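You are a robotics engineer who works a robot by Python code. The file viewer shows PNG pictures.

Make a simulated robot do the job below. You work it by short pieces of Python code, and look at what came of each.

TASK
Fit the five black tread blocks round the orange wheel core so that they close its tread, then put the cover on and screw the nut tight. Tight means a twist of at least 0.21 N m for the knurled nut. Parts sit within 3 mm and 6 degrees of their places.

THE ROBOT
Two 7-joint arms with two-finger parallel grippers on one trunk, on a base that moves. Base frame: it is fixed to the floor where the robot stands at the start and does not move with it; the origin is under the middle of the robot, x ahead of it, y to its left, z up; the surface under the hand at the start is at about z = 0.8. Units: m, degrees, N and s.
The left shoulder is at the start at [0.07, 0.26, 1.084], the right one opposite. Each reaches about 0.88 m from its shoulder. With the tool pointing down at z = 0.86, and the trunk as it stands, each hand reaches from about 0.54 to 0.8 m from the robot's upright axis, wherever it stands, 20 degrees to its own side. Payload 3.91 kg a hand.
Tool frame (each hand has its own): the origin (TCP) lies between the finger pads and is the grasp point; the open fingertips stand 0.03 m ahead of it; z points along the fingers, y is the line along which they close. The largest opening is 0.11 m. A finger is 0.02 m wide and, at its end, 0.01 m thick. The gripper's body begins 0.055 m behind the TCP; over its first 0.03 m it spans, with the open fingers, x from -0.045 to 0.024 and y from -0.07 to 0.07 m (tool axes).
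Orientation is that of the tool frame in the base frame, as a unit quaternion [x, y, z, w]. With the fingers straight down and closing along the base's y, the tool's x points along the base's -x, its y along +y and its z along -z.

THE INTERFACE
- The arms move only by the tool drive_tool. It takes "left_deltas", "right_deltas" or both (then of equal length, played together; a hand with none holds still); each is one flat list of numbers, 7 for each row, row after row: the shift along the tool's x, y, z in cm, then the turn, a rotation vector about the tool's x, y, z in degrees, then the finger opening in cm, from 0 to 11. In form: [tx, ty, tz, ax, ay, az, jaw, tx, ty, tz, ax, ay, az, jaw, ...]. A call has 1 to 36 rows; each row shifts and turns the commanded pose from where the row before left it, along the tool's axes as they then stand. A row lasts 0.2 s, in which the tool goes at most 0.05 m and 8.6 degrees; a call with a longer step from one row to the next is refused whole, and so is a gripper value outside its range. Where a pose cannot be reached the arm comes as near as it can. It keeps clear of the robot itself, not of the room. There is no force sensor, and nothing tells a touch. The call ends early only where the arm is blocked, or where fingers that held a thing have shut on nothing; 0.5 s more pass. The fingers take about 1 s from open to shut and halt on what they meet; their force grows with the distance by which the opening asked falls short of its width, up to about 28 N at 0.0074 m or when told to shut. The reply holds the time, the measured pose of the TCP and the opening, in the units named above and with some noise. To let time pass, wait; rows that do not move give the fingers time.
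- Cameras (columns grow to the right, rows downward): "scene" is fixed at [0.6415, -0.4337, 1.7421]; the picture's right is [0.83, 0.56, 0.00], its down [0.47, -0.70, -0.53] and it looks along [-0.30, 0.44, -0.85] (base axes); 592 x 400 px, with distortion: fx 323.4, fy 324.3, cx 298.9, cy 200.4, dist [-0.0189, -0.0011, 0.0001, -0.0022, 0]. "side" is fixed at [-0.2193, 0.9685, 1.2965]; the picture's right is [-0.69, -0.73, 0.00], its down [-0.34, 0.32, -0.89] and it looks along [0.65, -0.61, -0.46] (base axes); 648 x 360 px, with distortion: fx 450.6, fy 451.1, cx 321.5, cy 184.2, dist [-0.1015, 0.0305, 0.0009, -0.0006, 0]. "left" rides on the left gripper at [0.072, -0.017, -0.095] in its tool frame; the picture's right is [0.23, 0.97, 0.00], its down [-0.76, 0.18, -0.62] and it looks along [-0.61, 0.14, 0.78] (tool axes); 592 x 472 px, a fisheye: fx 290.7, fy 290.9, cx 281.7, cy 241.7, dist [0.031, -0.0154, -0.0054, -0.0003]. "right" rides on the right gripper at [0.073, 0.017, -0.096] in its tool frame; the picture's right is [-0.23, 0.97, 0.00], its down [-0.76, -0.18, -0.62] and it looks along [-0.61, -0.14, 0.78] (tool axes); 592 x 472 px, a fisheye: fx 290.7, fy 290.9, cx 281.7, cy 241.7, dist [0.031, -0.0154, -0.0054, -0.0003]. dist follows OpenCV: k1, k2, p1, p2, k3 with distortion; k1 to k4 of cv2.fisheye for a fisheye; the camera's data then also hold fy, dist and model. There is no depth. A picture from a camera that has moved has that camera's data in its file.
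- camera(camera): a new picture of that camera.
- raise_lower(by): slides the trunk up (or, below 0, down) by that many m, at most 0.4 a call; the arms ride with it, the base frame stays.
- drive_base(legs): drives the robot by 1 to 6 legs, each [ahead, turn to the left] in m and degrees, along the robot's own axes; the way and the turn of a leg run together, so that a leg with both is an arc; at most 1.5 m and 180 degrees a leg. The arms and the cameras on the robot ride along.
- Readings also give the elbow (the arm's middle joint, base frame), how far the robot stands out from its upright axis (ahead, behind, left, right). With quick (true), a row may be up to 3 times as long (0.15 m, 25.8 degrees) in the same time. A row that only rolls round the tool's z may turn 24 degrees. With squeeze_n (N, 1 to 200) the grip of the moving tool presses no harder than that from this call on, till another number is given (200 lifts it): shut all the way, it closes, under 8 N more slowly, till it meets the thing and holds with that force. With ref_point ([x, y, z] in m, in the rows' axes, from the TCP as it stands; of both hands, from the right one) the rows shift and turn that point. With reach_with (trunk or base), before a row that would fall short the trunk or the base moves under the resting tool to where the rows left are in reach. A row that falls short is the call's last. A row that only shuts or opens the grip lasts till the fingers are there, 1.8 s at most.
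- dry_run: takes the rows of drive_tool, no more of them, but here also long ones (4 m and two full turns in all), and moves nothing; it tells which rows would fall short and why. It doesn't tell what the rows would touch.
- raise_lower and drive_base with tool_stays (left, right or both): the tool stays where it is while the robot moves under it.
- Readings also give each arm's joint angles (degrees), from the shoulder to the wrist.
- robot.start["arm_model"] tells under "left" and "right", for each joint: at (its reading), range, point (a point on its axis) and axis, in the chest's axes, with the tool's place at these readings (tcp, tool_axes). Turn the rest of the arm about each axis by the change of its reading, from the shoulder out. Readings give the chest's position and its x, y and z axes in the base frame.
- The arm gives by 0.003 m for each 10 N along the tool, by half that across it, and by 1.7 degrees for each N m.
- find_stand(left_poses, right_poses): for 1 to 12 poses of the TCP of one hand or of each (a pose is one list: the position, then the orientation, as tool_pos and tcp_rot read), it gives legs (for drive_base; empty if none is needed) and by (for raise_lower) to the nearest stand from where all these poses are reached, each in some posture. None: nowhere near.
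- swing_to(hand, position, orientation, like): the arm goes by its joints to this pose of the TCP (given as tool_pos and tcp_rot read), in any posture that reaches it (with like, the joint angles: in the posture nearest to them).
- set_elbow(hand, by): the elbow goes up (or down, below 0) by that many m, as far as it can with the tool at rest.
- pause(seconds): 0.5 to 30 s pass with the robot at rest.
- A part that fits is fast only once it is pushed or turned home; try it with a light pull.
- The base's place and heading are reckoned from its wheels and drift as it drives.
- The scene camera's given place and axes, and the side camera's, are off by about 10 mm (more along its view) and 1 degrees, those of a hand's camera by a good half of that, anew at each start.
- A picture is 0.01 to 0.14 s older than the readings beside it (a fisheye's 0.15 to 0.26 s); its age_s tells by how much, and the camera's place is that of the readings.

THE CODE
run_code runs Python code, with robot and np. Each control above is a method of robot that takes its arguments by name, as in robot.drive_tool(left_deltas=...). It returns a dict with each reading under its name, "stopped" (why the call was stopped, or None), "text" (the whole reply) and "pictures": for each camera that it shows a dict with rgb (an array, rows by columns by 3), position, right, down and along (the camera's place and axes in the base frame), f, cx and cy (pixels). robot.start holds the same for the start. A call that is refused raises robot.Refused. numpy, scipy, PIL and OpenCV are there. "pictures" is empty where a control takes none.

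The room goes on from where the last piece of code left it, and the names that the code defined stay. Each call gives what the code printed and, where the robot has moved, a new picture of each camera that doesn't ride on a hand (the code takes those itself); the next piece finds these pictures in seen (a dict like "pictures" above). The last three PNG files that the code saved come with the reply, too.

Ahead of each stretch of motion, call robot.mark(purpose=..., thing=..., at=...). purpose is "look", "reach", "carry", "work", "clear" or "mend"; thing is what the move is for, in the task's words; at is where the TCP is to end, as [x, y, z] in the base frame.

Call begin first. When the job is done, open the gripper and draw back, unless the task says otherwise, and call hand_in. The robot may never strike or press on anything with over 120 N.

Request:
begin()

```text
The code runs in /workdir/runs/start0.
time: 0.0
left_tool_pos: [0.3956, 0.4978, 1.1129]
left_tcp_rot: [0.0, 1.0, 0.0, -0.002]
left_width: 0.1099
left_joint angles: [-7.5, 140.8, 10.9, 103.2, -73.8, 48.2, 119.2]
left_elbow: [0.1365, 0.497, 1.3748]
right_tool_pos: [0.3109, 0.0611, 1.0423]
right_tcp_rot: [-0.002, 1.0, 0.0, 0.0]
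right_width: 0.11
right_joint angles: [142.1, -6.2, -97.0, 113.0, -52.9, 41.2, -139.9]
right_elbow: [0.3001, -0.1915, 1.3772]
trunk travel left (down, up): [-0.594, 0.346]
robot x, y, heading: [0.0007, 0.0025, -0.1]
stands out: [0.448, 0.284, 0.573, 0.323]
chest position: [0.0009, 0.0015, 1.0846]
chest axes: [[1.0, 0.0, -0.0001], [0.0, 1.0, -0.0002], [0.0001, 0.0002, 1.0]]
at 0 s; pictures: scene, side
```

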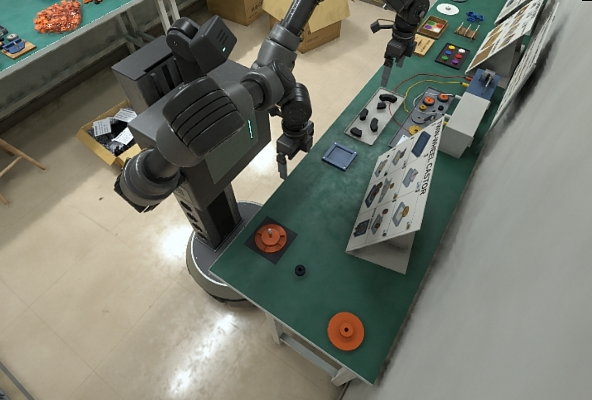

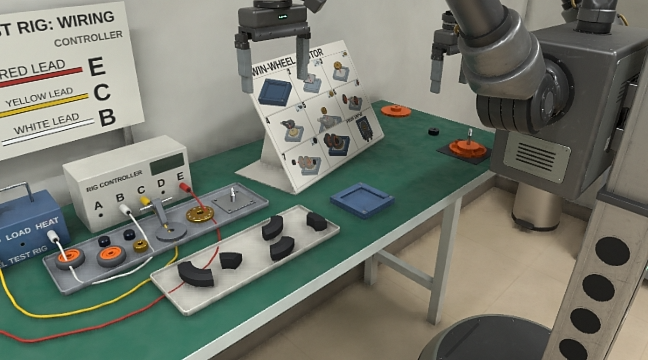

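```python
import cv2, json
from PIL import Image
print(robot.start.keys())
print(robot.start['text'])
print(json.dumps(robot.start['arm_model'])[:3000])
P={}
for c in ['scene','side','left','right']:
    r=robot.camera(camera=c)
    P[c]=r['pictures'][c]
    print(c,{k:v for k,v in P[c].items() if k!='rgb'})
def save(img,name,box=None,s=1):
    if box is not None:
        x0,y0,x1,y1=box; img=img[y0:y1,x0:x1]
    if s!=1: img=cv2.resize(img,None,fx=s,fy=s,interpolation=cv2.INTER_CUBIC)
    Image.fromarray(img).save(name)
save(P['left']['rgb'],'l.png',s=2);save(P['right']['rgb'],'r.png',s=2)
save(P['scene']['rgb'],'s.png',(200,60,480,380),4)
```

```text
dict_keys(['stopped', 'text', 'time', 'left_tool_pos', 'left_tcp_rot', 'left_width', 'left_joint angles', 'left_elbow', 'right_tool_pos', 'right_tcp_rot', 'right_width', 'right_joint angles', 'right_elbow', 'trunk travel left (down, up)', 'robot x, y, heading', 'stands out', 'chest position', 'chest axes', 'pictures', 'arm_model'])
time: 0.0
left_tool_pos: [0.3956, 0.4978, 1.1129]
left_tcp_rot: [0.0, 1.0, 0.0, -0.002]
left_width: 0.1099
left_joint angles: [-7.5, 140.8, 10.9, 103.2, -73.8, 48.2, 119.2]
left_elbow: [0.1365, 0.497, 1.3748]
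right_tool_pos: [0.3109, 0.0611, 1.0423]
right_tcp_rot: [-0.002, 1.0, 0.0, 0.0]
right_width: 0.11
right_joint angles: [142.1, -6.2, -97.0, 113.0, -52.9, 41.2, -139.9]
right_elbow: [0.3001, -0.1915, 1.3772]
trunk travel left (down, up): [-0.594, 0.346]
robot x, y, heading: [0.0007, 0.0025, -0.1]
stands out: [0.448, 0.284, 0.573, 0.323]
chest position: [0.0009, 0.0015, 1.0846]
chest axes: [[1.0, 0.0, -0.0001], [0.0, 1.0, -0.0002], [0.0001, 0.0002, 1.0]]
{"left": {"at": [-7.53, 140.83, 10.86, 103.22, -73.78, 48.24, 119.2], "range": [[-66.0, 170.0], [-23.0, 147.0], [-147.0, 147.0], [2.0, 144.0], [-84.0, 84.0], [-115.0, 115.0], [-172.0, 172.0]], "point": [[0.0699, 0.1875, 0.0001], [0.0699, 0.2599, 0.0001], [0.0814, 0.3316, 0.0874], [0.139, 0.4943, 0.2907], [0.3671, 0.4458, 0.2706], [0.3953, 0.4963, 0.219], [0.3953, 0.4963, 0.164]], "axis": [[0.0, -1.0, -0.0002], [0.9914, 0.0, -0.1309], [-0.1015, -0.6314, -0.7688], [0.1055, 0.7616, -0.6394], [-0.325, -0.5813, -0.7459], [-0.8729, 0.4879, 0.0002], [0.0001, -0.0001, 1.0]], "slides": [false, false, false, false, false, false, false], "tcp": [0.3953, 0.4963, 0.029], "tool_axes": [[-1.0, 0.0001, 0.0001], [0.0001, 1.0, 0.0001], [-0.0001, 0.0001, -1.0]]}, "right": {"at": [142.08, -6.22, -97.03, 112.97, -52.89, 41.24, -139.88], "range": [[-66.0, 170.0], [-23.0, 147.0], [-147.0, 147.0], [2.0, 144.0], [-84.0, 84.0], [-115.0, 115.0], [-172.0, 172.0]], "point": [[0.0699, -0.188, 0.0], [0.0699, -0.2604, 0.0], [0.1392, -0.2481, 0.0891], [0.3019, -0.1889, 0.2919], [0.2709, 0.0272, 0.2071], [0.31, 0.0602, 0.1489], [0.3101, 0.0602, 0.0939]], "axis": [[0.0, -1.0, -0.0002], [0.789, 0.0001, -0.6144], [0.6108, 0.1082, 0.7843], [-0.7912, 0.1215, 0.5994], [0.5743, 0.4847, 0.6598], [-0.645, 0.7641, 0.0001], [0.0005, 0.0005, -1.0]], "slides": [false, false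, false, false, false, false, false], "tcp": [0.3101, 0.0603, -0.0411], "tool_axes": [[-1.0, -0.0009, -0.0005], [-0.0009, 1.0, 0.0005], [0.0005, 0.0005, -1.0]]}}
scene {'position': array([ 0.6415, -0.4337,  1.7421]), 'right': array([0.8311, 0.5562, 0.    ]), 'down': array([ 0.4707, -0.7033, -0.5327]), 'along': array([-0.2963,  0.4427, -0.8463]), 'f': 323.4, 'cx': 298.9, 'cy': 200.4, 'fy': 324.3, 'dist': array([-0.0189, -0.0011,  0.0001, -0.0022,  0.    ]), 'model': 'radial', 'age_s': 0.076}
side {'position': array([-0.2193,  0.9685,  1.2965]), 'right': array([-0.6864, -0.7273,  0.    ]), 'down': array([-0.3351,  0.3162, -0.8875]), 'along': array([ 0.6455, -0.6092, -0.4607]), 'f': 450.6, 'cx': 321.5, 'cy': 184.2, 'fy': 451.1, 'dist': array([-0.1015,  0.0305,  0.0009, -0.0006,  0.    ]), 'model': 'radial', 'age_s': 0.11}
left {'position': array([0.3232, 0.4809, 1.2081]), 'right': array([-2.265e-01,  9.740e-01,  1.000e-04]), 'down': array([0.762 , 0.1772, 0.6229]), 'along': array([ 0.6067,  0.1411, -0.7823]), 'f': 290.7, 'cx': 281.7, 'cy': 241.7, 'fy': 290.9, 'dist': array([ 0.031 , -0.0154, -0.0054, -0.0003]), 'model': 'fisheye', 'age_s': 0.176}
right {'position': array([0.2381, 0.0783, 1.1374]), 'right': array([0.2265, 0.974 , 0.0011]), 'down': array([ 0.7612, -0.1778,  0.6236]), 'along': array([ 0.6076, -0.1404, -0.7817]), 'f': 290.7, 'cx': 281.7, 'cy': 241.7, 'fy': 290.9, 'dist': array([ 0.031 , -0.0154, -0.0054, -0.0003]), 'model': 'fisheye', 'age_s': 0.235}
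at 0 s; pictures: l.png, r.png, s.png
```

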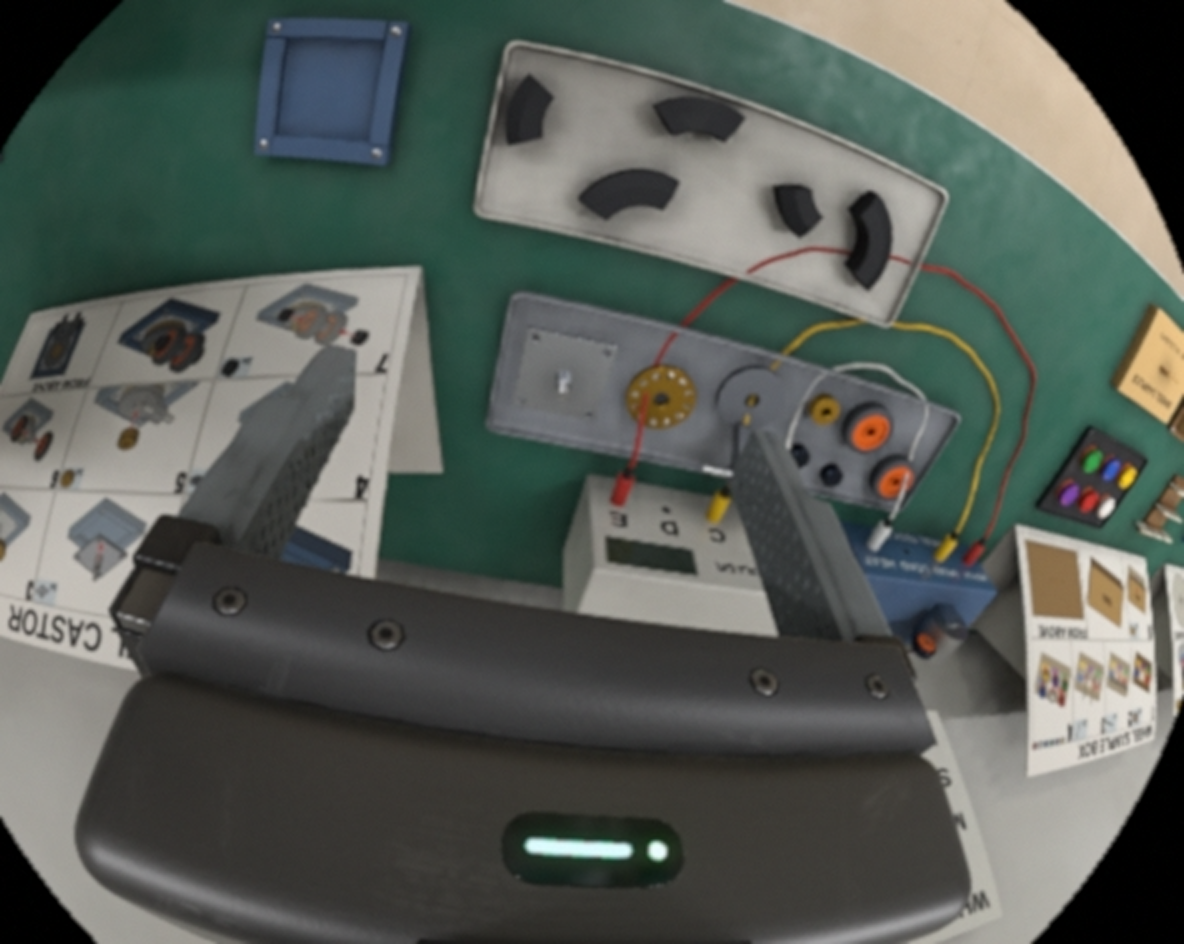

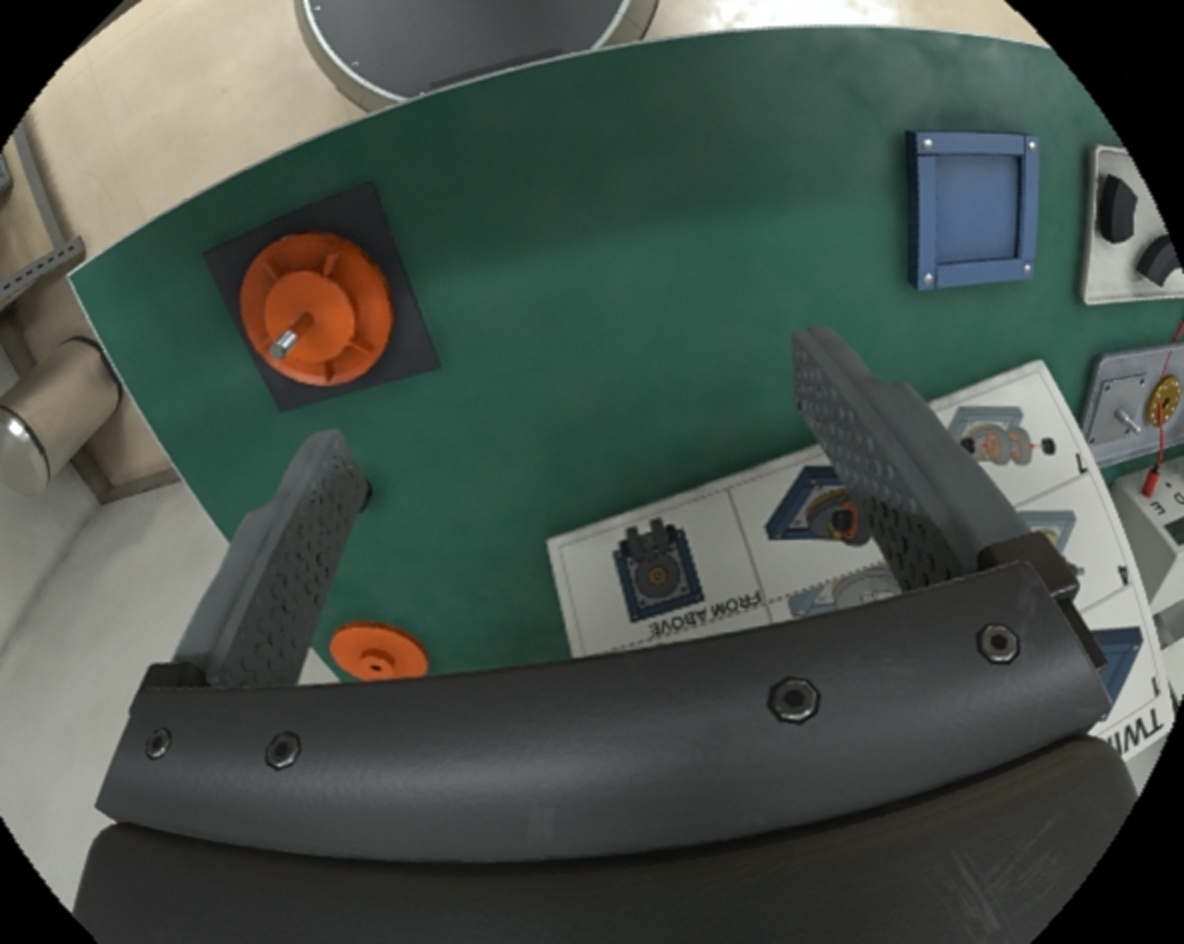

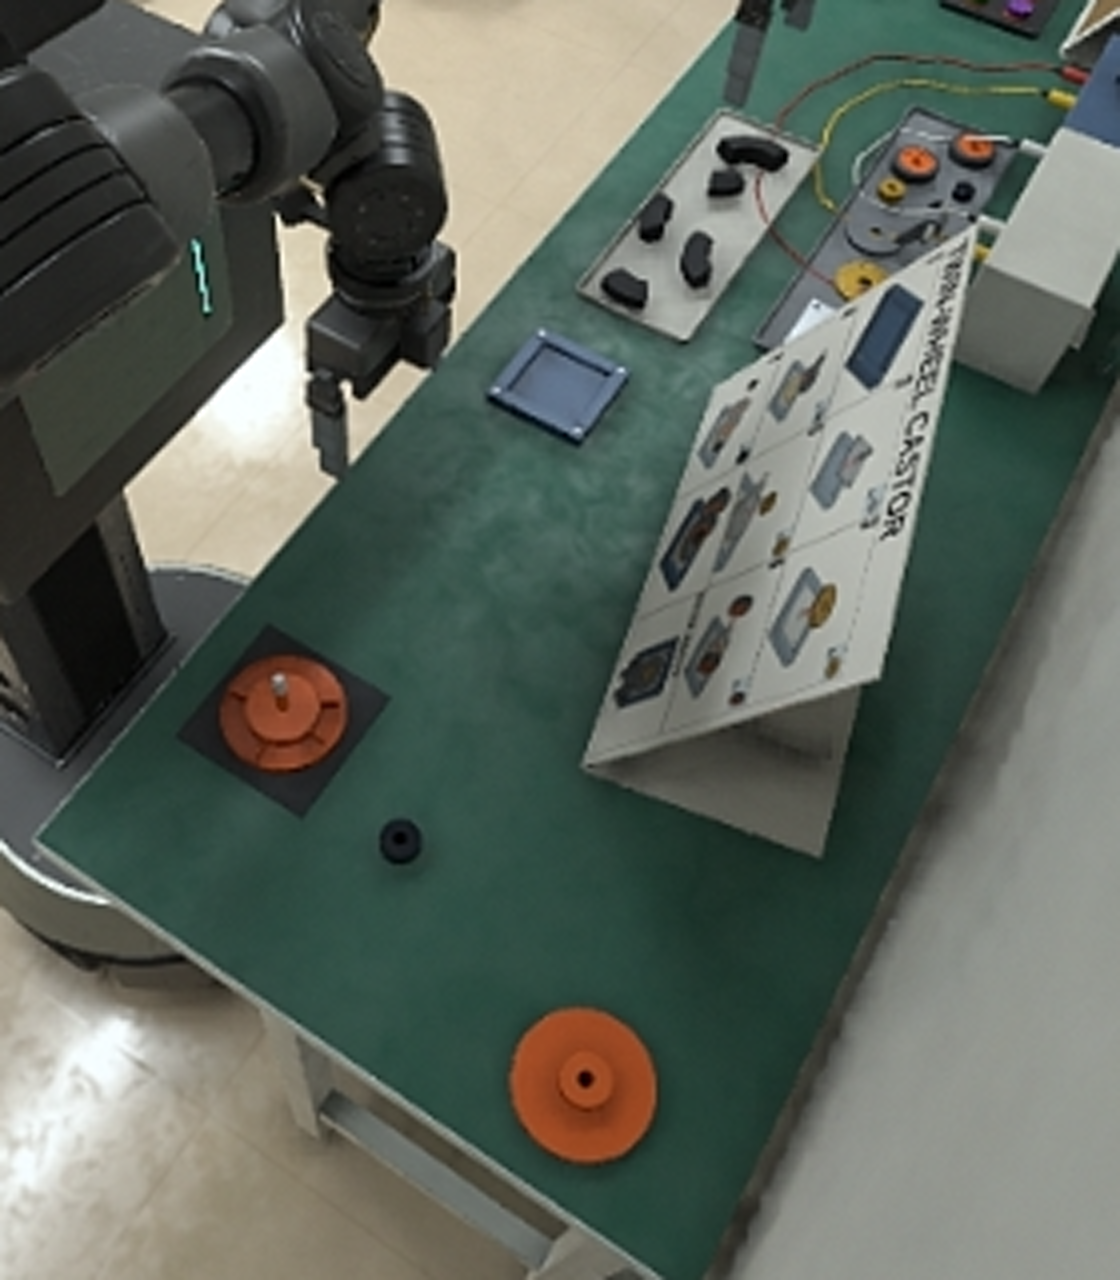

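```python
from scipy.spatial.transform import Rotation as Rot
def camR(c): 
    return np.array([c['right'],c['down'],c['along']],float)
def proj(c,X):
    X=np.asarray(X,float); sh=X.shape[:-1]
    p=(X.reshape(-1,3)-c['position'])@camR(c).T
    d=c['dist']
    if c['model']=='fisheye':
        r=np.hypot(p[:,0],p[:,1])+1e-12; th=np.arctan2(r,p[:,2])
        td=th*(1+d[0]*th**2+d[1]*th**4+d[2]*th**6+d[3]*th**8)
        x=p[:,0]/r*td; y=p[:,1]/r*td
    else:
        a=p[:,0]/p[:,2]; b=p[:,1]/p[:,2]; r2=a*a+b*b
        k=1+d[0]*r2+d[1]*r2**2+d[4]*r2**3
        x=a*k+2*d[2]*a*b+d[3]*(r2+2*a*a); y=b*k+d[2]*(r2+2*b*b)+2*d[3]*a*b
    return np.stack([c['f']*x+c['cx'],c['fy']*y+c['cy']],-1).reshape(*sh,2)
def ray(c,uv):
    uv=np.asarray(uv,float).reshape(-1,2)
    x=(uv[:,0]-c['cx'])/c['f']; y=(uv[:,1]-c['cy'])/c['fy']; d=c['dist']
    if c['model']=='fisheye':
        td=np.hypot(x,y)+1e-12; th=td.copy()
        for i in range(30): th=td/(1+d[0]*th**2+d[1]*th**4+d[2]*th**6+d[3]*th**8)
        v=np.stack([x/td*np.sin(th),y/td*np.sin(th),np.cos(th)],-1)
    else:
        a,b=x.copy(),y.copy()
        for i in range(30):
            r2=a*a+b*b;k=1+d[0]*r2+d[1]*r2**2+d[4]*r2**3
            a,b=(x-2*d[2]*a*b-d[3]*(r2+2*a*a))/k,(y-d[2]*(r2+2*b*b)-2*d[3]*a*b)/k
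        v=np.stack([a,b,np.ones_like(a)],-1); v/=np.linalg.norm(v,axis=1)[:,None]
    return v@camR(c)
def hit(c,uv,z):
    v=ray(c,uv); t=(z-c['position'][2])/v[:,2]
    return c['position']+v*t[:,None]
def tri(obs):
    A=np.zeros((3,3));b=np.zeros(3)
    for c,uv in obs:
        v=ray(c,uv)[0]; M=np.eye(3)-np.outer(v,v); A+=M;b+=M@c['position']
    X=np.linalg.solve(A,b)
    return X,[np.round(proj(c,X)-uv,1) for c,uv in obs]
def ortho(c,cx,cy,z,half=0.1,res=0.00025,grid=0.02,halfy=None):
    # image up = +x, image left = +y
    if halfy is None: halfy=half
    n=int(round(2*half/res)); m=int(round(2*halfy/res))
    xs=cx+half-(np.arange(n))*res; ys=cy+halfy-(np.arange(m))*res
    X,Y=np.meshgrid(xs,ys,indexing='ij')
    uv=proj(c,np.stack([X,Y,np.full_like(X,z)],-1)).astype(np.float32)
    im=cv2.remap(c['rgb'],uv[...,0],uv[...,1],cv2.INTER_CUBIC)
    im=np.ascontiguousarray(im)
    if grid:
        ov=im.copy()
        for gx in np.arange(np.ceil((cx-half)/grid),(cx+half)/grid)*grid:
            r=int(round((cx+half-gx)/res)); cv2.line(ov,(0,r),(m,r),(255,255,0),1); cv2.putText(im,'%.2f'%gx,(2,r-2),0,0.4,(255,255,255),1);cv2.putText(ov,'%.2f'%gx,(2,r-2),0,0.4,(255,255,255),1)
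        for gy in np.arange(np.ceil((cy-halfy)/grid),(cy+halfy)/grid)*grid:
            r=int(round((cy+halfy-gy)/res)); cv2.line(ov,(r,0),(r,n),(255,255,0),1); cv2.putText(im,'%.2f'%gy,(r+2,12),0,0.4,(255,255,255),1);cv2.putText(ov,'%.2f'%gy,(r+2,12),0,0.4,(255,255,255),1)
        im=cv2.addWeighted(im,0.75,ov,0.25,0)
    return im
def cam(name,n=6):
    ps=[robot.camera(camera=name)['pictures'][name] for i in range(n)]
    c=dict(ps[-1]); c['rgb']=np.clip(np.mean([p['rgb'].astype(np.float32) for p in ps],0)+.5,0,255).astype(np.uint8)
    for k in ['position','right','down','along']: c[k]=np.mean([p[k] for p in ps],0)
    return c
P0={k:cam(k,8) for k in ['scene','side','left','right']}
print(robot.camera(camera='left')['text'])
def gam(im,g=0.6): return (255*(im/255.)**g).astype(np.uint8)
save(gam(P0['right']['rgb'],.8),'a.png',(95,80,235,220),7)
save(gam(P0['left']['rgb']),'b.png',(230,10,480,170),5)
save(gam(P0['side']['rgb'],.8),'c.png',(370,90,510,180),8)
```

```text
taken
at 0 s; pictures: a.png, b.png, c.png
```

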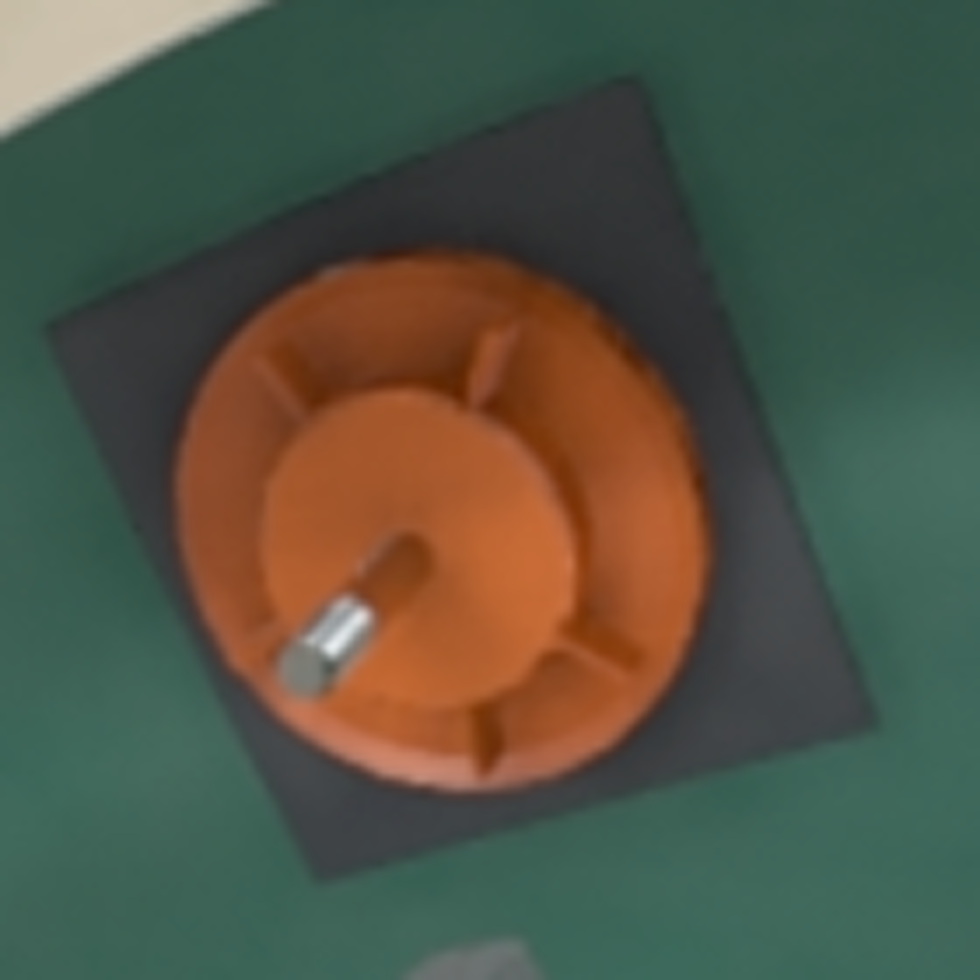

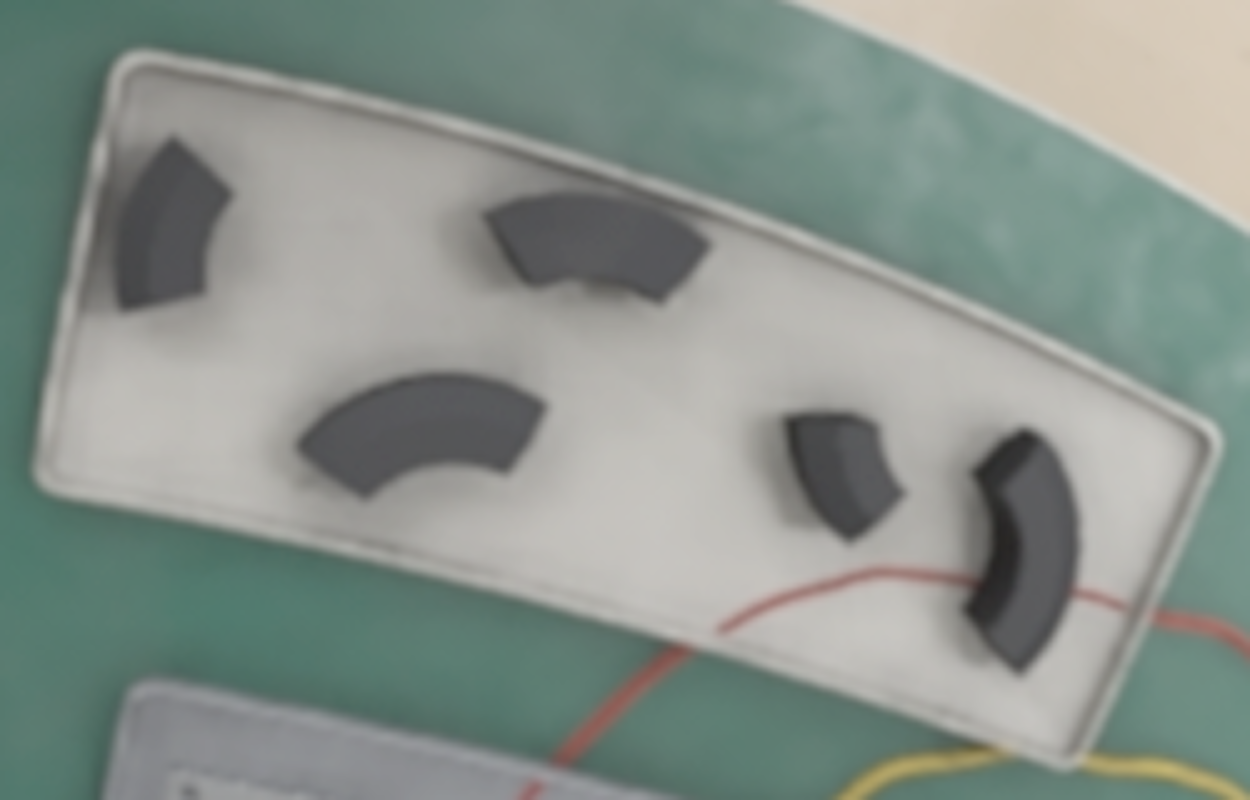

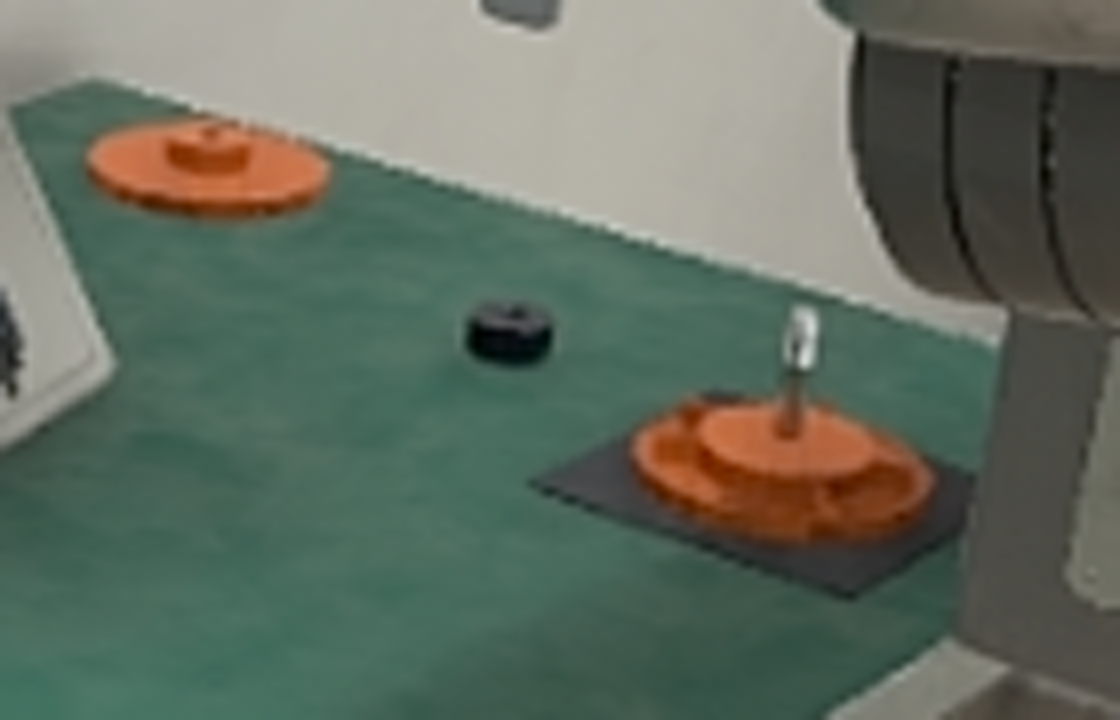

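```python
print(hit(P0['right'],[[158,155]],0.81),hit(P0['scene'],[[271,238],[300,270],[346,331]],0.81),hit(P0['left'],[[262,55],[350,58],[315,95],[398,105],[436,120]],0.82))
print(hit(P0['side'],[[468,148],[434,131],[396,111]],0.81))
save(np.hstack([ortho(P0['right'],0.30,-0.09,0.81,0.09,0.0003),ortho(P0['scene'],0.30,-0.09,0.81,0.09,0.0003)]),'a.png')
save(gam(ortho(P0['left'],0.36,0.55,0.825,0.11,0.0003,halfy=0.23)),'b.png')
save(gam(P0['side']['rgb'],.6),'c.png',(140,175,400,325),5)
```

```text
[[ 0.32276514 -0.09950208  0.81      ]] [[ 0.31981512 -0.11220644  0.81      ]
 [ 0.45494521 -0.14886035  0.81      ]
 [ 0.65546609 -0.22309734  0.81      ]] [[0.34230101 0.46032302 0.82      ]
 [0.3176567  0.5676963  0.82      ]
 [0.37815755 0.53793894 0.82      ]
 [0.35692258 0.65121457 0.82      ]
 [0.35646434 0.7162176  0.82      ]]
[[ 0.34024263 -0.12617492  0.81      ]
 [ 0.48290007 -0.16853163  0.81      ]
 [ 0.68354707 -0.23597684  0.81      ]]
at 0 s; pictures: a.png, b.png, c.png
```

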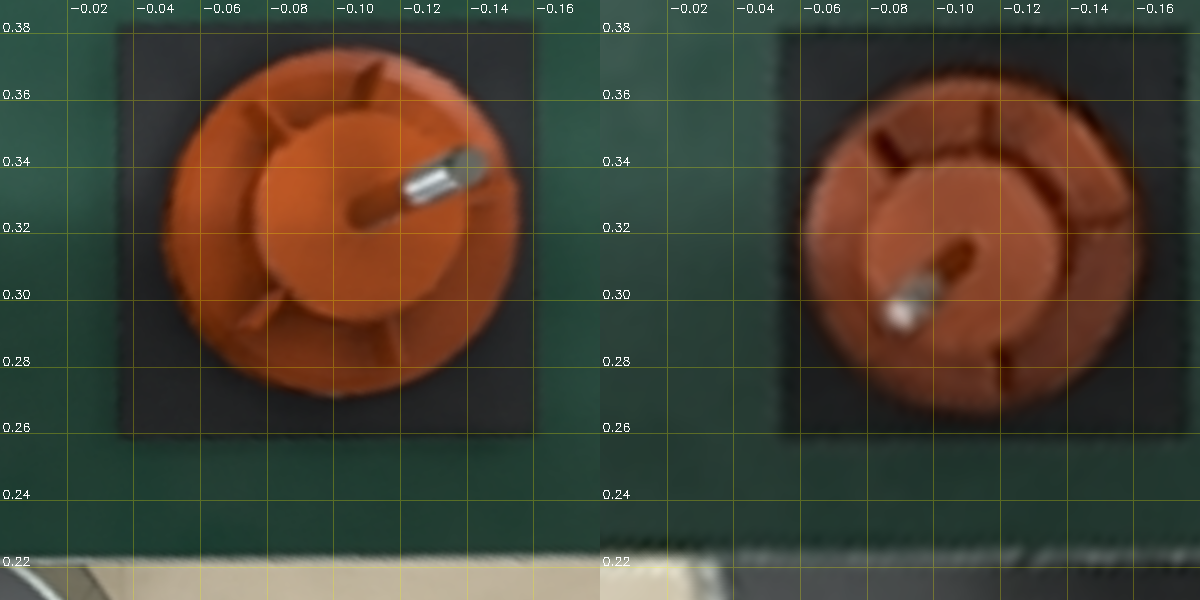

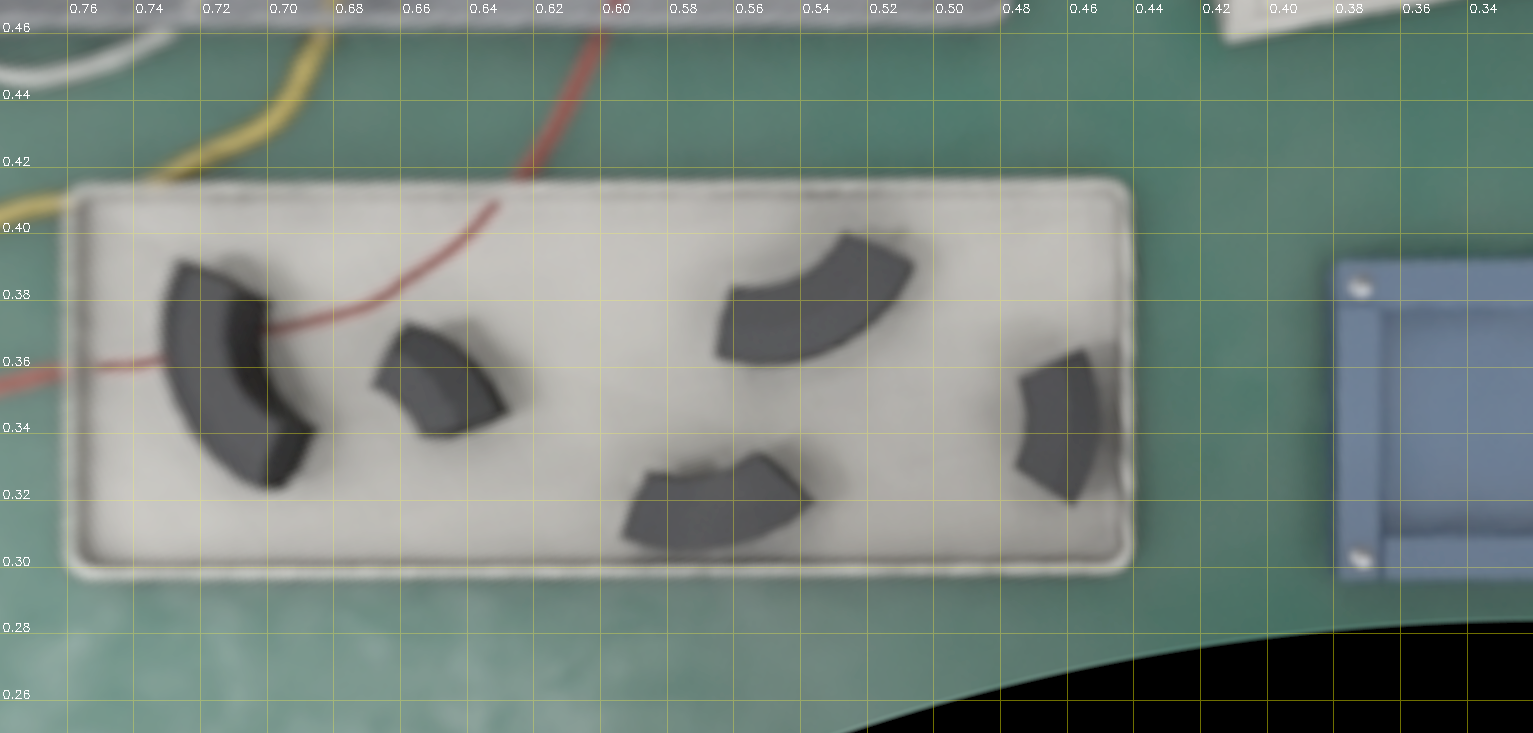

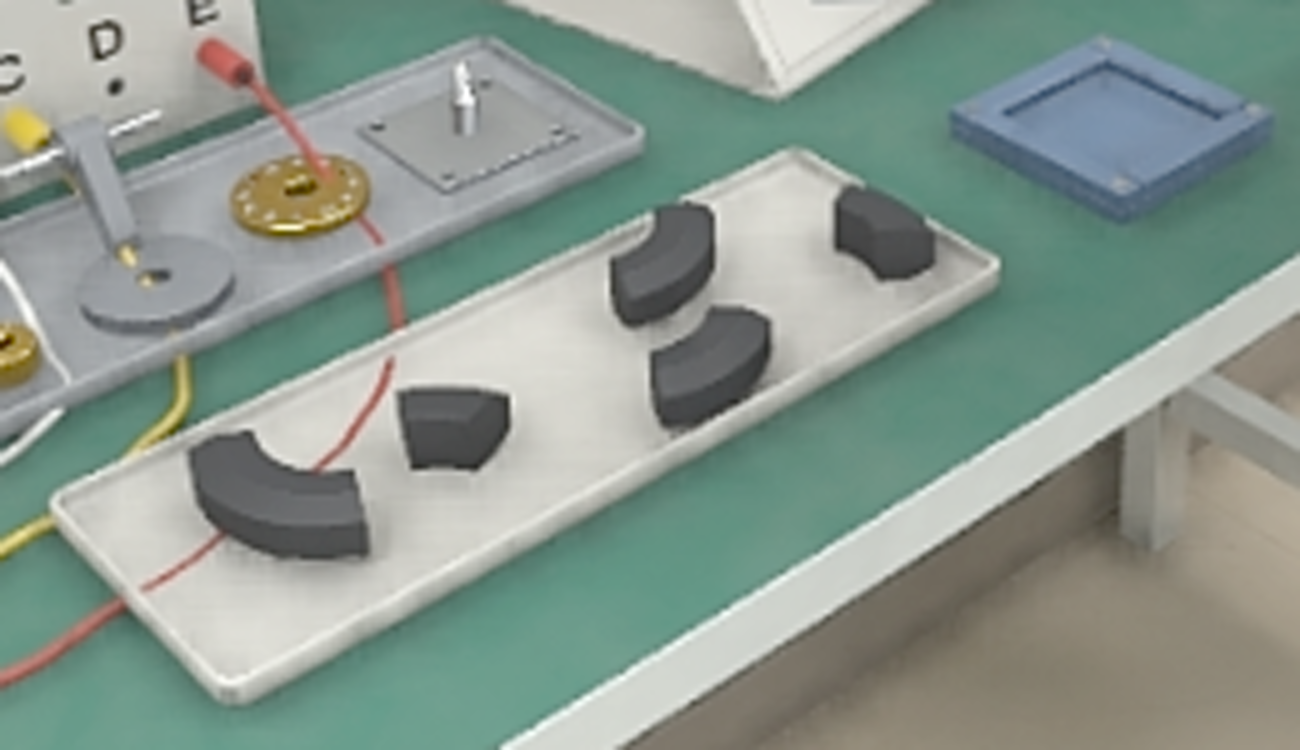

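```python
import time, os
print(os.cpu_count())
def Rdown(yaw): return Rot.from_euler('z',yaw,degrees=True)*Rot.from_quat([0,1,0,0])
def pose(p,yaw): return list(map(float,p))+list(map(float,Rdown(yaw).as_quat()))
r=robot.find_stand(left_poses=[pose([0.356,0.716,0.85],0),pose([0.34,0.46,0.85],0),pose([0.32,-0.06,0.85],0),pose([0.32,-0.14,0.85],0)],right_poses=[pose([0.32,-0.1,0.88],0),pose([0.655,-0.22,0.84],0),pose([0.455,-0.15,0.84],0)])
print(r)
AM=robot.start['arm_model']
def fk(hand,q,chest=np.array([0.0009,0.0015,1.0846]),allp=False):
    m=AM[hand]; R=np.eye(3); t=np.zeros(3); pts=[];axs=[]
    for i in range(7):
        a=np.array(m['axis'][i]);a=a/np.linalg.norm(a);p=np.array(m['point'][i])
        pts.append(R@p+t+chest);axs.append(R@a)
        Ri=cv2.Rodrigues(a*np.radians(q[i]-m['at'][i]))[0]
        t=R@(p-Ri@p)+t; R=R@Ri
    P_=R@np.array(m['tcp'])+t+chest; T=R@np.array(m['tool_axes']).T
    if allp: return P_,T,np.array(pts),np.array(axs)
    return P_,T
print(fk('left',robot.start['left_joint angles'],allp=True))
```

```text
2
{'stopped': None, 'text': 'legs: [[0.15, 0.0], [0.0, -15.0]]\nby: 0.3', 'legs': [[0.15, 0.0], [0.0, -15.0]], 'by': 0.3, 'pictures': {}}
(array([0.39635434, 0.4978628 , 1.1138426 ]), array([[-9.99999203e-01,  8.42196510e-05,  1.26793174e-03],
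       [ 8.44781392e-05,  9.99999987e-01,  1.95915398e-04],
       [-1.26792521e-03,  1.96032340e-04, -9.99999187e-01]]), array([[0.0708    , 0.189     , 1.0847    ],
       [0.07080001, 0.2614    , 1.0847    ],
       [0.08224941, 0.33314609, 1.17196878],
       [0.13972955, 0.49593904, 1.37522828],
       [0.3678422 , 0.44737064, 1.35543935],
       [0.39609443, 0.49784458, 1.30384242],
       [0.39616967, 0.49784985, 1.24884247]]), array([[ 0.00000000e+00, -9.99999980e-01, -1.99999996e-04],
       [ 9.91464056e-01, -1.03822292e-07, -1.30380315e-01],
       [-1.01053298e-01, -6.31799099e-01, -7.68516837e-01],
       [ 1.06473618e-01,  7.61174211e-01, -6.39747755e-01],
       [-3.24240766e-01, -5.81716647e-01, -7.45971627e-01],
       [-8.72906714e-01,  4.87886228e-01, -9.47282504e-04],
       [-1.26793173e-03, -1.95915396e-04,  9.99999177e-01]]))
at 0 s; pictures: scene, side
```

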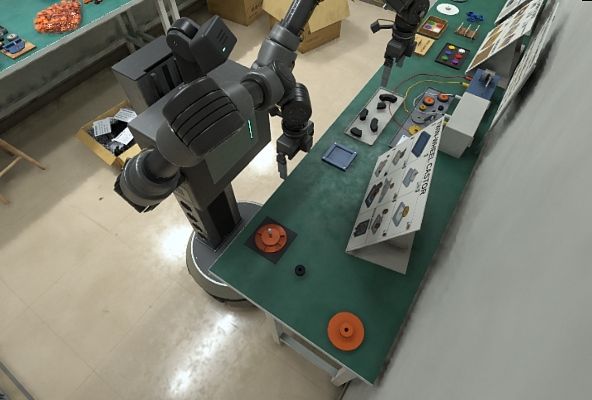

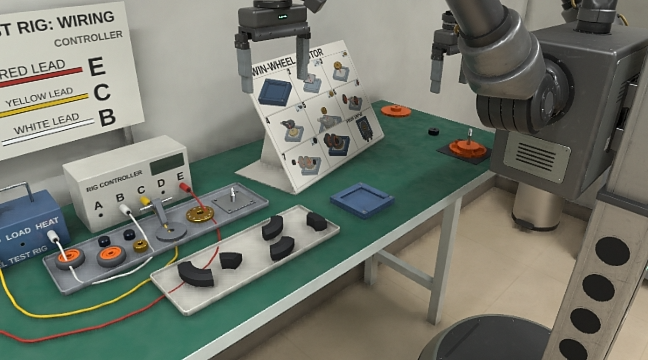

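```python
from scipy.optimize import least_squares
RNG={h:np.array(AM[h]['range']) for h in AM}
def ik(hand,p,T,q0,chest,margin=3,it=60,center=0.0):
    q=np.array(q0,float); lo=RNG[hand][:,0]+margin; hi=RNG[hand][:,1]-margin
    for k in range(it):
        P_,T_,pts,axs=fk(hand,q,chest,True)
        e=np.r_[p-P_,0.3*cv2.Rodrigues(T@T_.T)[0].ravel()]
        if np.linalg.norm(e)<2e-4: break
        J=np.vstack([np.cross(axs,P_-pts).T,0.3*axs.T])
        act=np.ones(7,bool)
        for _ in range(3):
            Ja=J*act
            dq=np.degrees(Ja.T@np.linalg.solve(Ja@Ja.T+1e-4*np.eye(6),e))
            b=((q<=lo)&(dq<0))|((q>=hi)&(dq>0))
            if not b.any(): break
            act&=~b
        dq*=min(1,20/(np.abs(dq).max()+1e-9))
        q=np.clip(q+dq,lo,hi)
    return q,np.linalg.norm(e)
def allik(hand,p,T,chest,n=30,seed=0):
    rs=np.random.RandomState(seed); out=[]
    for i in range(n):
        q,e=ik(hand,np.array(p),T,rs.uniform(RNG[hand][:,0],RNG[hand][:,1]),chest)
        if e<1e-3: out.append(q)
    return out
def marg(hand,q): return np.minimum(q-RNG[hand][:,0],RNG[hand][:,1]-q)
for up in [0.15,0.25,0.33]:
    ch=np.array([0.001,0.0015,1.0846+up])
    for p in [[0.32,-0.14,0.85],[0.28,-0.1,0.85],[0.356,0.716,0.85]]:
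        s=allik('left',p,Rdown(0).as_matrix(),ch)
        s.sort(key=lambda q:-marg('left',q)[:6].min())
        print(up,p,len(s))
        for q in s[:2]: print('   ',q.round(0),fk('left',q,ch,True)[2][3].round(2))
```

```text
0.15 [0.32, -0.14, 0.85] 0
0.15 [0.28, -0.1, 0.85] 0
0.15 [0.356, 0.716, 0.85] 12
    [  92.   80. -122.   71.  -61.   10.   83.] [0.16 0.63 1.22]
    [ 90.  36. 120.  71.  61.  10. 161.] [0.36 0.5  1.22]
0.25 [0.32, -0.14, 0.85] 10
    [  14.  -17.  -63.   83.   19. -105.   46.] [0.17 0.12 0.99]
    [  10.  -19.  -52.   83.  -13. -105.   67.] [0.15 0.12 0.99]
0.25 [0.28, -0.1, 0.85] 15
    [   6.  -11.  -59.   96.   -0. -108.   60.] [0.13 0.16 0.97]
    [  12.   -9.  -71.   95.   26. -109.   46.] [0.16 0.17 0.98]
0.25 [0.356, 0.716, 0.85] 19
    [  64.   72. -109.   59.  -47.   14.   84.] [0.2  0.61 1.26]
    [  59.   72. -101.   58.  -50.   12.   81.] [0.19 0.61 1.26]
0.33 [0.32, -0.14, 0.85] 11
    [ 13. -17. -53.  68. -20. -89.  75.] [0.17 0.12 1.07]
    [ 11. -18. -59.  69.  14. -90.  46.] [0.15 0.12 1.07]
0.33 [0.28, -0.1, 0.85] 11
    [  6. -10. -63.  82.  15. -94.  49.] [0.12 0.17 1.05]
    [  6. -10. -56.  82. -14. -94.  70.] [0.13 0.17 1.05]
0.33 [0.356, 0.716, 0.85] 14
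    [  51.   60. -110.   41.  -36.   23.   86.] [0.23 0.58 1.27]
    [ 25.  27.  54.  44.  29. -78. -86.] [0.23 0.46 1.13]
at 0 s; pictures: none, as the robot has not moved
```

```python
print('leg',hit(P0['side'],[[434,322],[371,284]],0.0),hit(P0['scene'],[[277,342],[338,384]],0.0))
# vectorised FK sampling -> reach maps by analytic sweep
def fkv(hand,Q):
    m=AM[hand];N=len(Q); R=np.tile(np.eye(3),(N,1,1)); t=np.zeros((N,3)); pts=[];axs=[]
    for i in range(7):
        a=np.array(m['axis'][i]);a=a/np.linalg.norm(a);p=np.array(m['point'][i])
        pts.append(R@p+t);axs.append(R@a)
        th=np.radians(Q[:,i]-m['at'][i])[:,None,None]
        K=np.array([[0,-a[2],a[1]],[a[2],0,-a[0]],[-a[1],a[0],0]])
        Ri=np.eye(3)+np.sin(th)*K+(1-np.cos(th))*(K@K)
        t=np.einsum('nij,nj->ni',R,p-Ri@p)+t; R=R@Ri
    return R@np.array(m['tcp'])+t,R@np.array(m['tool_axes']).T,np.stack(pts,1),np.stack(axs,1)
def ikv(hand,Pt,Q0,it=50):
    # tool down, yaw free; chest frame
    Q=Q0.copy(); lo=RNG[hand][:,0]; hi=RNG[hand][:,1]
    for k in range(it):
        P_,T_,pts,axs=fkv(hand,Q)
        ez=np.cross(T_[:,:,2],[0,0,-1.])
        e=np.c_[Pt-P_,0.3*ez[:,:2]]
        J=np.concatenate([np.cross(axs,P_[:,None]-pts),0.3*axs[:,:,:2]],2).transpose(0,2,1)
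        dq=np.degrees(np.einsum('nji,nj->ni',J,np.linalg.solve(J@J.transpose(0,2,1)+2e-4*np.eye(5),e[...,None])[...,0]))
        dq*=np.minimum(1,20/(np.abs(dq).max(1)+1e-9))[:,None]
        Q=np.clip(Q+dq,lo,hi)
    ok=(np.linalg.norm(e,axis=1)<2e-3)&(T_[:,2,2]<0)
    return Q,ok,pts
t0=time.time()
xs=np.arange(0.7,-0.31,-0.05); ys=np.arange(0.9,-0.31,-0.05)
rs=np.random.RandomState(0)
for up in [0.2,0.3]:
    G=np.array([[x,y,0.87-1.0846-up] for x in xs for y in ys]); K=40
    Pt=np.repeat(G,K,0); Q,ok,pts=ikv('left',Pt,rs.uniform(RNG['left'][:,0],RNG['left'][:,1],(len(Pt),7)),40)
    mg=np.minimum(Q-RNG['left'][:,0],RNG['left'][:,1]-Q)[:,:6].min(1)
    el=pts[:,3]; ok&=(el[:,1]>0.26)|(el[:,0]>0.27)
    for fam in [1,-1]:
        M=np.where(ok&(Q[:,5]*fam>0),mg,-1).reshape(len(xs),len(ys),K).max(2)
        print('up',up,'fam',fam); print('     '+' '.join('%3d'%round(y*100) for y in ys))
        for x,row in zip(xs,M): print('%4d '%round(x*100)+' '.join('  .' if v<0 else '%3d'%v for v in row))
print(time.time()-t0)
```

```text
.   .   .   .   .   .   .   .   .   .   .   .   .   .   .   .
  10  29  52  46  43  40   .   .   .   .   .   .   .   .   .   .   .   .   .   .   .   .   .   .   .   .
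   5  29  52  46  34  40   .   .   .   .   .   .   .   .   .   .   .   .   .   .   .   .   .   .   .   .
   0  24  40  42  44  42   .   .   .   .   .   .   .   .   .   .   .   .   .   .   .   .   .   .   .   .
  -5  16  36  40  39  40  19   .   .   .   .   .   .   .   .   .   .   .   .   .   .   .   .   .   .   .
 -10   .  18  31  31  30  16   .   .   .   .   .   .   .   .   .   .   .   .   .   .   .   .   .   .   .
 -15   .  15  25  21  28   0   .   .   .   .   .   .   .   .   .   .   .   .   .   .   .   .   .   .   .
 -20   .   6  28  12  27  26   0   .   .   .   .   .   .   .   .   .   .   .   .   .   .   .   .   .   .
 -25   .   .  13  10  25  22  14   .   .   .   .   .   .   .   .   .   .   .   .   .   .   .   .   .   .
 -30   .   .   0  18  21  18  26   0   0   .   .   .   .   .   .   .   .   .   .   .   .   .   .   .   .
up 0.2 fam -1
      90  85  80  75  70  65  60  55  50  45  40  35  30  25  20  15  10   5   0  -5 -10 -15 -20 -25 -30
  70   .   .   .   .   .   .   .   .   .   .  24  27  25  26  22  17  10   .   .   .   .   .   .   .   .
  65   .   .   .   .   .   .   .  21  27  27  22  18  15  15  17  18  14  11   6   .   .   .   .   .   .
  60   .   .   .   .   .   .  26  24  16   9  12   8   3  13  14   6  11   9   6   2   .   .   .   .   .
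  55   .   .   .   .  12  28  18   8   6  15  14  18  19  10  18  19  16   5  12   7   .   .   .   .   .
  50   .   .   .  14  26  15  11  11  19  22  23  24  22  20  23  23  19   0   7  11   1   .   .   .   .
  45   .   .   .  27  16   7  12  11  23  22  14  21   7  23  18  10   5  23  19  11   6   .   .   .   .
  40   .   .  28  20   6  10  23  26  21  24  22  22  11  15  22  21  17  21  16   9   5   .   .   .   .
  35   .   9  24   9  13  22  22  16  24  16  18  17  16   0  16  18  15  16   7   9   3   .   .   .   .
  30   .  27  18  10  20  27  24  26  24  17  13  10   8   7   8   8  15  12  12   2   2   .   .   .   .
  25   .  27  10  10   5  39  35  26  19  12   6   2   0   0   1   4   9  12   5   0   0   .   .   .   .
  20   8  25   9  17  24  39  30  22  14   7   2   .   .   .   .   .   3   4   3   0   .   .   .   .   .
  15  25  22   6  10  25  37  27  19  11   4   .   .   .   .   .   .   .   .   .   .   .   .   .   .   .
  10  27  18   5   3  21  35  25  17   9   3   .   .   .   .   .   .   .   .   .   .   .   .   .   .   .
   5  25  19   5   8   0  34  25  17   9   2   .   .   .   .   .   .   .   .   .   .   .   .   .   .   .
   0  22  21  11  10  21  35  27  18  10   4   .   .   .   .   .   .   .   .   .   .   .   .   .   .   .
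  -5  16  19   7  15   5  39  30  21  13   6   1   .   .   .   .   .   .   .   .   .   .   .   .   .   .
 -10   .  26   9   6   0  35  33  25  18  11   5   2   0   .   .   .   .   .   .   .   .   .   .   .   .
 -15   .  26  16   5   0  27  26  26  23  17  12   8   6   3   .   .   .   .   .   .   .   .   .   .   .
 -20   .  19  22   8  14  24  25  22  24  15  16   1  13   1   .   .   .   .   .   .   .   .   .   .   .
 -25   .   .  15  13  11  17  25  26  10  24   2  18  11   6   .   .   .   .   .   .   .   .   .   .   .
 -30   .   .   8  12  12  12   8   9  13  23  12  15   0   3   .   .   .   .   .   .   .   .   .   .   .
up 0.3 fam 1
      90  85  80  75  70  65  60  55  50  45  40  35  30  25  20  15  10   5   0  -5 -10 -15 -20 -25 -30
  70   .   .   .   .   .   .   .   .   .   .   .   .   .   .   .   .   .   .   .   .   .   .   .   .   .
  65   .   .   .   .   .   .   .   .   .   .   .   4  10  10   8   0   .   .   .   .   .   .   .   .   .
  60   .   .   .   .   .   .   .   .  14  28  23  30  25  17  25  22  18   8   .   .   .   .   .   .   .
  55   .   .   .   .   .   .  13  28  26  29  23  29   5  17  10  22   0   0   9   .   .   .   .   .   .
  50   .   .   .   .   .  22  28  33  20  26   0   0   .   .   .   0   0   .   0   6   .   .   .   .   .
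  45   .   .   .   .  14  31  33   .  10   .   .   .   .   .   .   .   .   .   8   0   0   .   .   .   .
  40   .   .   .  16  37  32  27   0   .   .   .   .   .   .   .   .   .   .   .   .   .   .   .   .   .
  35   .   .   9  37  31  37   .   .   .   .   .   .   .   .   .   .   .   .   .   .   .   .   .   .   .
  30   .   .  15  38  39  11   .   .   .   .   .   .   .   .   .   .   .   .   .   .   .   .   .   .   .
  25   .   .  31  45  47  11   .   .   .   .   .   .   .   .   .   .   .   .   .   .   .   .   .   .   .
  20   .  20  44  48  56   .   .   .   .   .   .   .   .   .   .   .   .   .   .   .   .   .   .   .   .
  15   .  28  52  59  56   .   .   .   .   .   .   .   .   .   .   .   .   .   .   .   .   .   .   .   .
  10   .  33  54  57  55   .   .   .   .   .   .   .   .   .   .   .   .   .   .   .   .   .   .   .   .
   5   .  32  51  52  39   .   .   .   .   .   .   .   .   .   .   .   .   .   .   .   .   .   .   .   .
   0   .  30  44  50  53   .   .   .   .   .   .   .   .   .   .   .   .   .   .   .   .   .   .   .   .
  -5   .  24  39  34  43   .   .   .   .   .   .   .   .   .   .   .   .   .   .   .   .   .   .   .   .
 -10   .   .  33  35  41   .   .   .   .   .   .   .   .   .   .   .   .   .   .   .   .   .   .   .   .
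 -15   .   .  15  23  41  10   .   .   .   .   .   .   .   .   .   .   .   .   .   .   .   .   .   .   .
 -20   .   .  15  33  33  40   0   .   .   .   .   .   .   .   .   .   .   .   .   .   .   .   .   .   .
 -25   .   .   .  21  30  22  25   .   .   .   .   .   .   .   .   .   .   .   .   .   .   .   .   .   .
 -30   .   .   .   .  19  25  19  14   0   .   .   .   .   .   .   .   .   .   .   .   .   .   .   .   .
up 0.3 fam -1
      90  85  80  75  70  65  60  55  50  45  40  35  30  25  20  15  10   5   0  -5 -10 -15 -20 -25 -30
  70   .   .   .   .   .   .   .   .   .   .   .   .   .   .   .   .   .   .   .   .   .   .   .   .   .
  65   .   .   .   .   .   .   .   .   .   8  28  31  29  27  24  20  13   .   .   .   .   .   .   .   .
  60   .   .   .   .   .   .   .  20  32  33  31  29  22  19  25  22  18  14   8   .   .   .   .   .   .
  55   .   .   .   .   .   .  32  35  29  25  19  18  16  26  25  18  23  14  12   6   .   .   .   .   .
  50   .   .   .   .   .  33  30  24  26  31  25  25  15  29  17  22  26  21  10   9   2   .   .   .   .
  45   .   .   .   .  34  31  21  31  34  32  31  15  29  28  24  13  12  19  19  12   4   .   .   .   .
  40   .   .   .  33  28  25  34  31  31  23  18  30  29  24  21  20  23   9  17  11   5   .   .   .   .
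  35   .   .  14  36  23  23  37  35  35  35  26  29  28  20  20  20   9  18  15   3   7   0   .   .   .
  30   .   .  33  29  27  41  43  38  38  34  18  26  22  21  24   9  20  19   8   4   5   .   .   .   .
  25   .   .  33  22  33  40  45  40  33  28  24  20  19  15  12  13  17   8  10   7   3   .   .   .   .
  20   .  21  33  22  31  53  43  36  29  23  19  16  14  13  14  14  11  13   9   3   0   .   .   .   .
  15   .  30  31  18  13  49  40  32  26  21  16  12  10  10  11  14  13  10   9   0   .   .   .   .   .
  10   .  31  29  19  12  47  39  31  24  19  14  11   9   8   9  12  14  11   9   .   .   .   .   .   .
   5   .  25  30  17  12  47  38  31  24  18  14  11   9   8   9  12  14  11   9   .   .   .   .   .   .
   0   .  27  31  18  12  49  40  32  25  20  15  12  10   9  11  13  13  10   9   .   .   .   .   .   .
  -5   .  24  33  11  14  44  40  35  28  23  18  15  13  12  14  14  11  10   9   .   .   .   .   .   .
 -10   .   .  32  24  15  33  37  39  32  27  23  19  17  12   8   9   9   9   3   .   .   .   .   .   .
 -15   .   .  27  24  17  37  36  36  33  32  28  24  16   5   5   9   7   8   .   .   .   .   .   .   .
 -20   .   .  18  24  24  30  27  31  35  32  27  19  15  10   6   6   8   8   .   .   .   .   .   .   .
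 -25   .   .   .  14  20  23  24  30  30  27  23  18  11  10   7   7   5   2   .   .   .   .   .   .   .
 -30   .   .   .   .  13  18  24  27  24  22  18  13   7   3   8   6   1   5   .   .   .   .   .   .   .
3.7909529209136963
at 0 s; pictures: none, as the robot has not moved
```

```python
print('leg',hit(P0['side'],[[434,322],[371,284]],0.0),hit(P0['scene'],[[277,342],[338,384]],0.0))
def rel(p,yaw,h,fw=0):
    q=Rot.from_euler('z',-h,degrees=True).apply(np.array(p)-[fw,0,0]); return pose(q,yaw-h)
for h in [-10,-15,-20,-25,-30,-35]:
    L=[rel([0.356,0.716,0.84],0,h),rel([0.34,0.46,0.93],0,h),rel([0.36,0.2,0.93],0,h),rel([0.32,-0.06,0.85],0,h),rel([0.32,-0.14,0.85],0,h),rel([0.28,-0.1,0.93],90,h),rel([0.32,-0.14,0.93],0,h),rel([0.36,-0.1,0.85],-90,h)]
    Rr=[rel([0.32,-0.1,0.88],0,h),rel([0.32,-0.1,0.95],0,h),rel([0.655,-0.22,0.84],0,h),rel([0.455,-0.15,0.84],0,h)]
    print(h,repr(robot.find_stand(left_poses=L)['text']),repr(robot.find_stand(right_poses=Rr)['text']))
save(P0['scene']['rgb'],'a.png',(200,190,420,390),5)
save(P0['scene']['rgb'],'b.png',(310,70,470,190),8)
save(P0['side']['rgb'],'c.png',(220,20,510,240),4)
```

```text
leg [[ 0.42818969 -0.2570819   0.        ]
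 [ 0.75592898 -0.25134226  0.        ]] [[ 0.40559711 -0.27712074  0.        ]
 [ 0.75338119 -0.26722012  0.        ]]
-10 'legs: [[0.0, -26.6], [-0.1677, 0.0], [0.0, -3.4]]\nby: -0.1' 'legs: [[0.075, 0.0]]\nby: 0.0'
-15 'legs: [[0.0, -26.6], [-0.1677, 0.0], [0.0, 11.6]]\nby: -0.1' 'legs: [[0.0, -45.0], [0.1061, 0.0], [0.0, 60.0]]\nby: 0.0'
-20 'legs: [[-0.15, 0.0]]\nby: -0.1' 'legs: [[0.0, -45.0], [0.1061, 0.0], [0.0, 75.0]]\nby: 0.0'
-25 'legs: [[-0.15, 0.0]]\nby: -0.1' 'legs: [[0.075, 0.0], [0.0, 15.0]]\nby: 0.0'
-30 'legs: [[0.0, -26.6], [-0.1677, 0.0], [0.0, 26.6]]\nby: -0.1' 'legs: [[0.0, 30.0]]\nby: 0.0'
-35 'legs: [[0.0, -26.6], [-0.1677, 0.0], [0.0, 26.6]]\nby: -0.1' 'legs: [[0.075, 0.0], [0.0, 30.0]]\nby: 0.0'
at 0 s; pictures: scene, side, a.png, b.png, c.png
```

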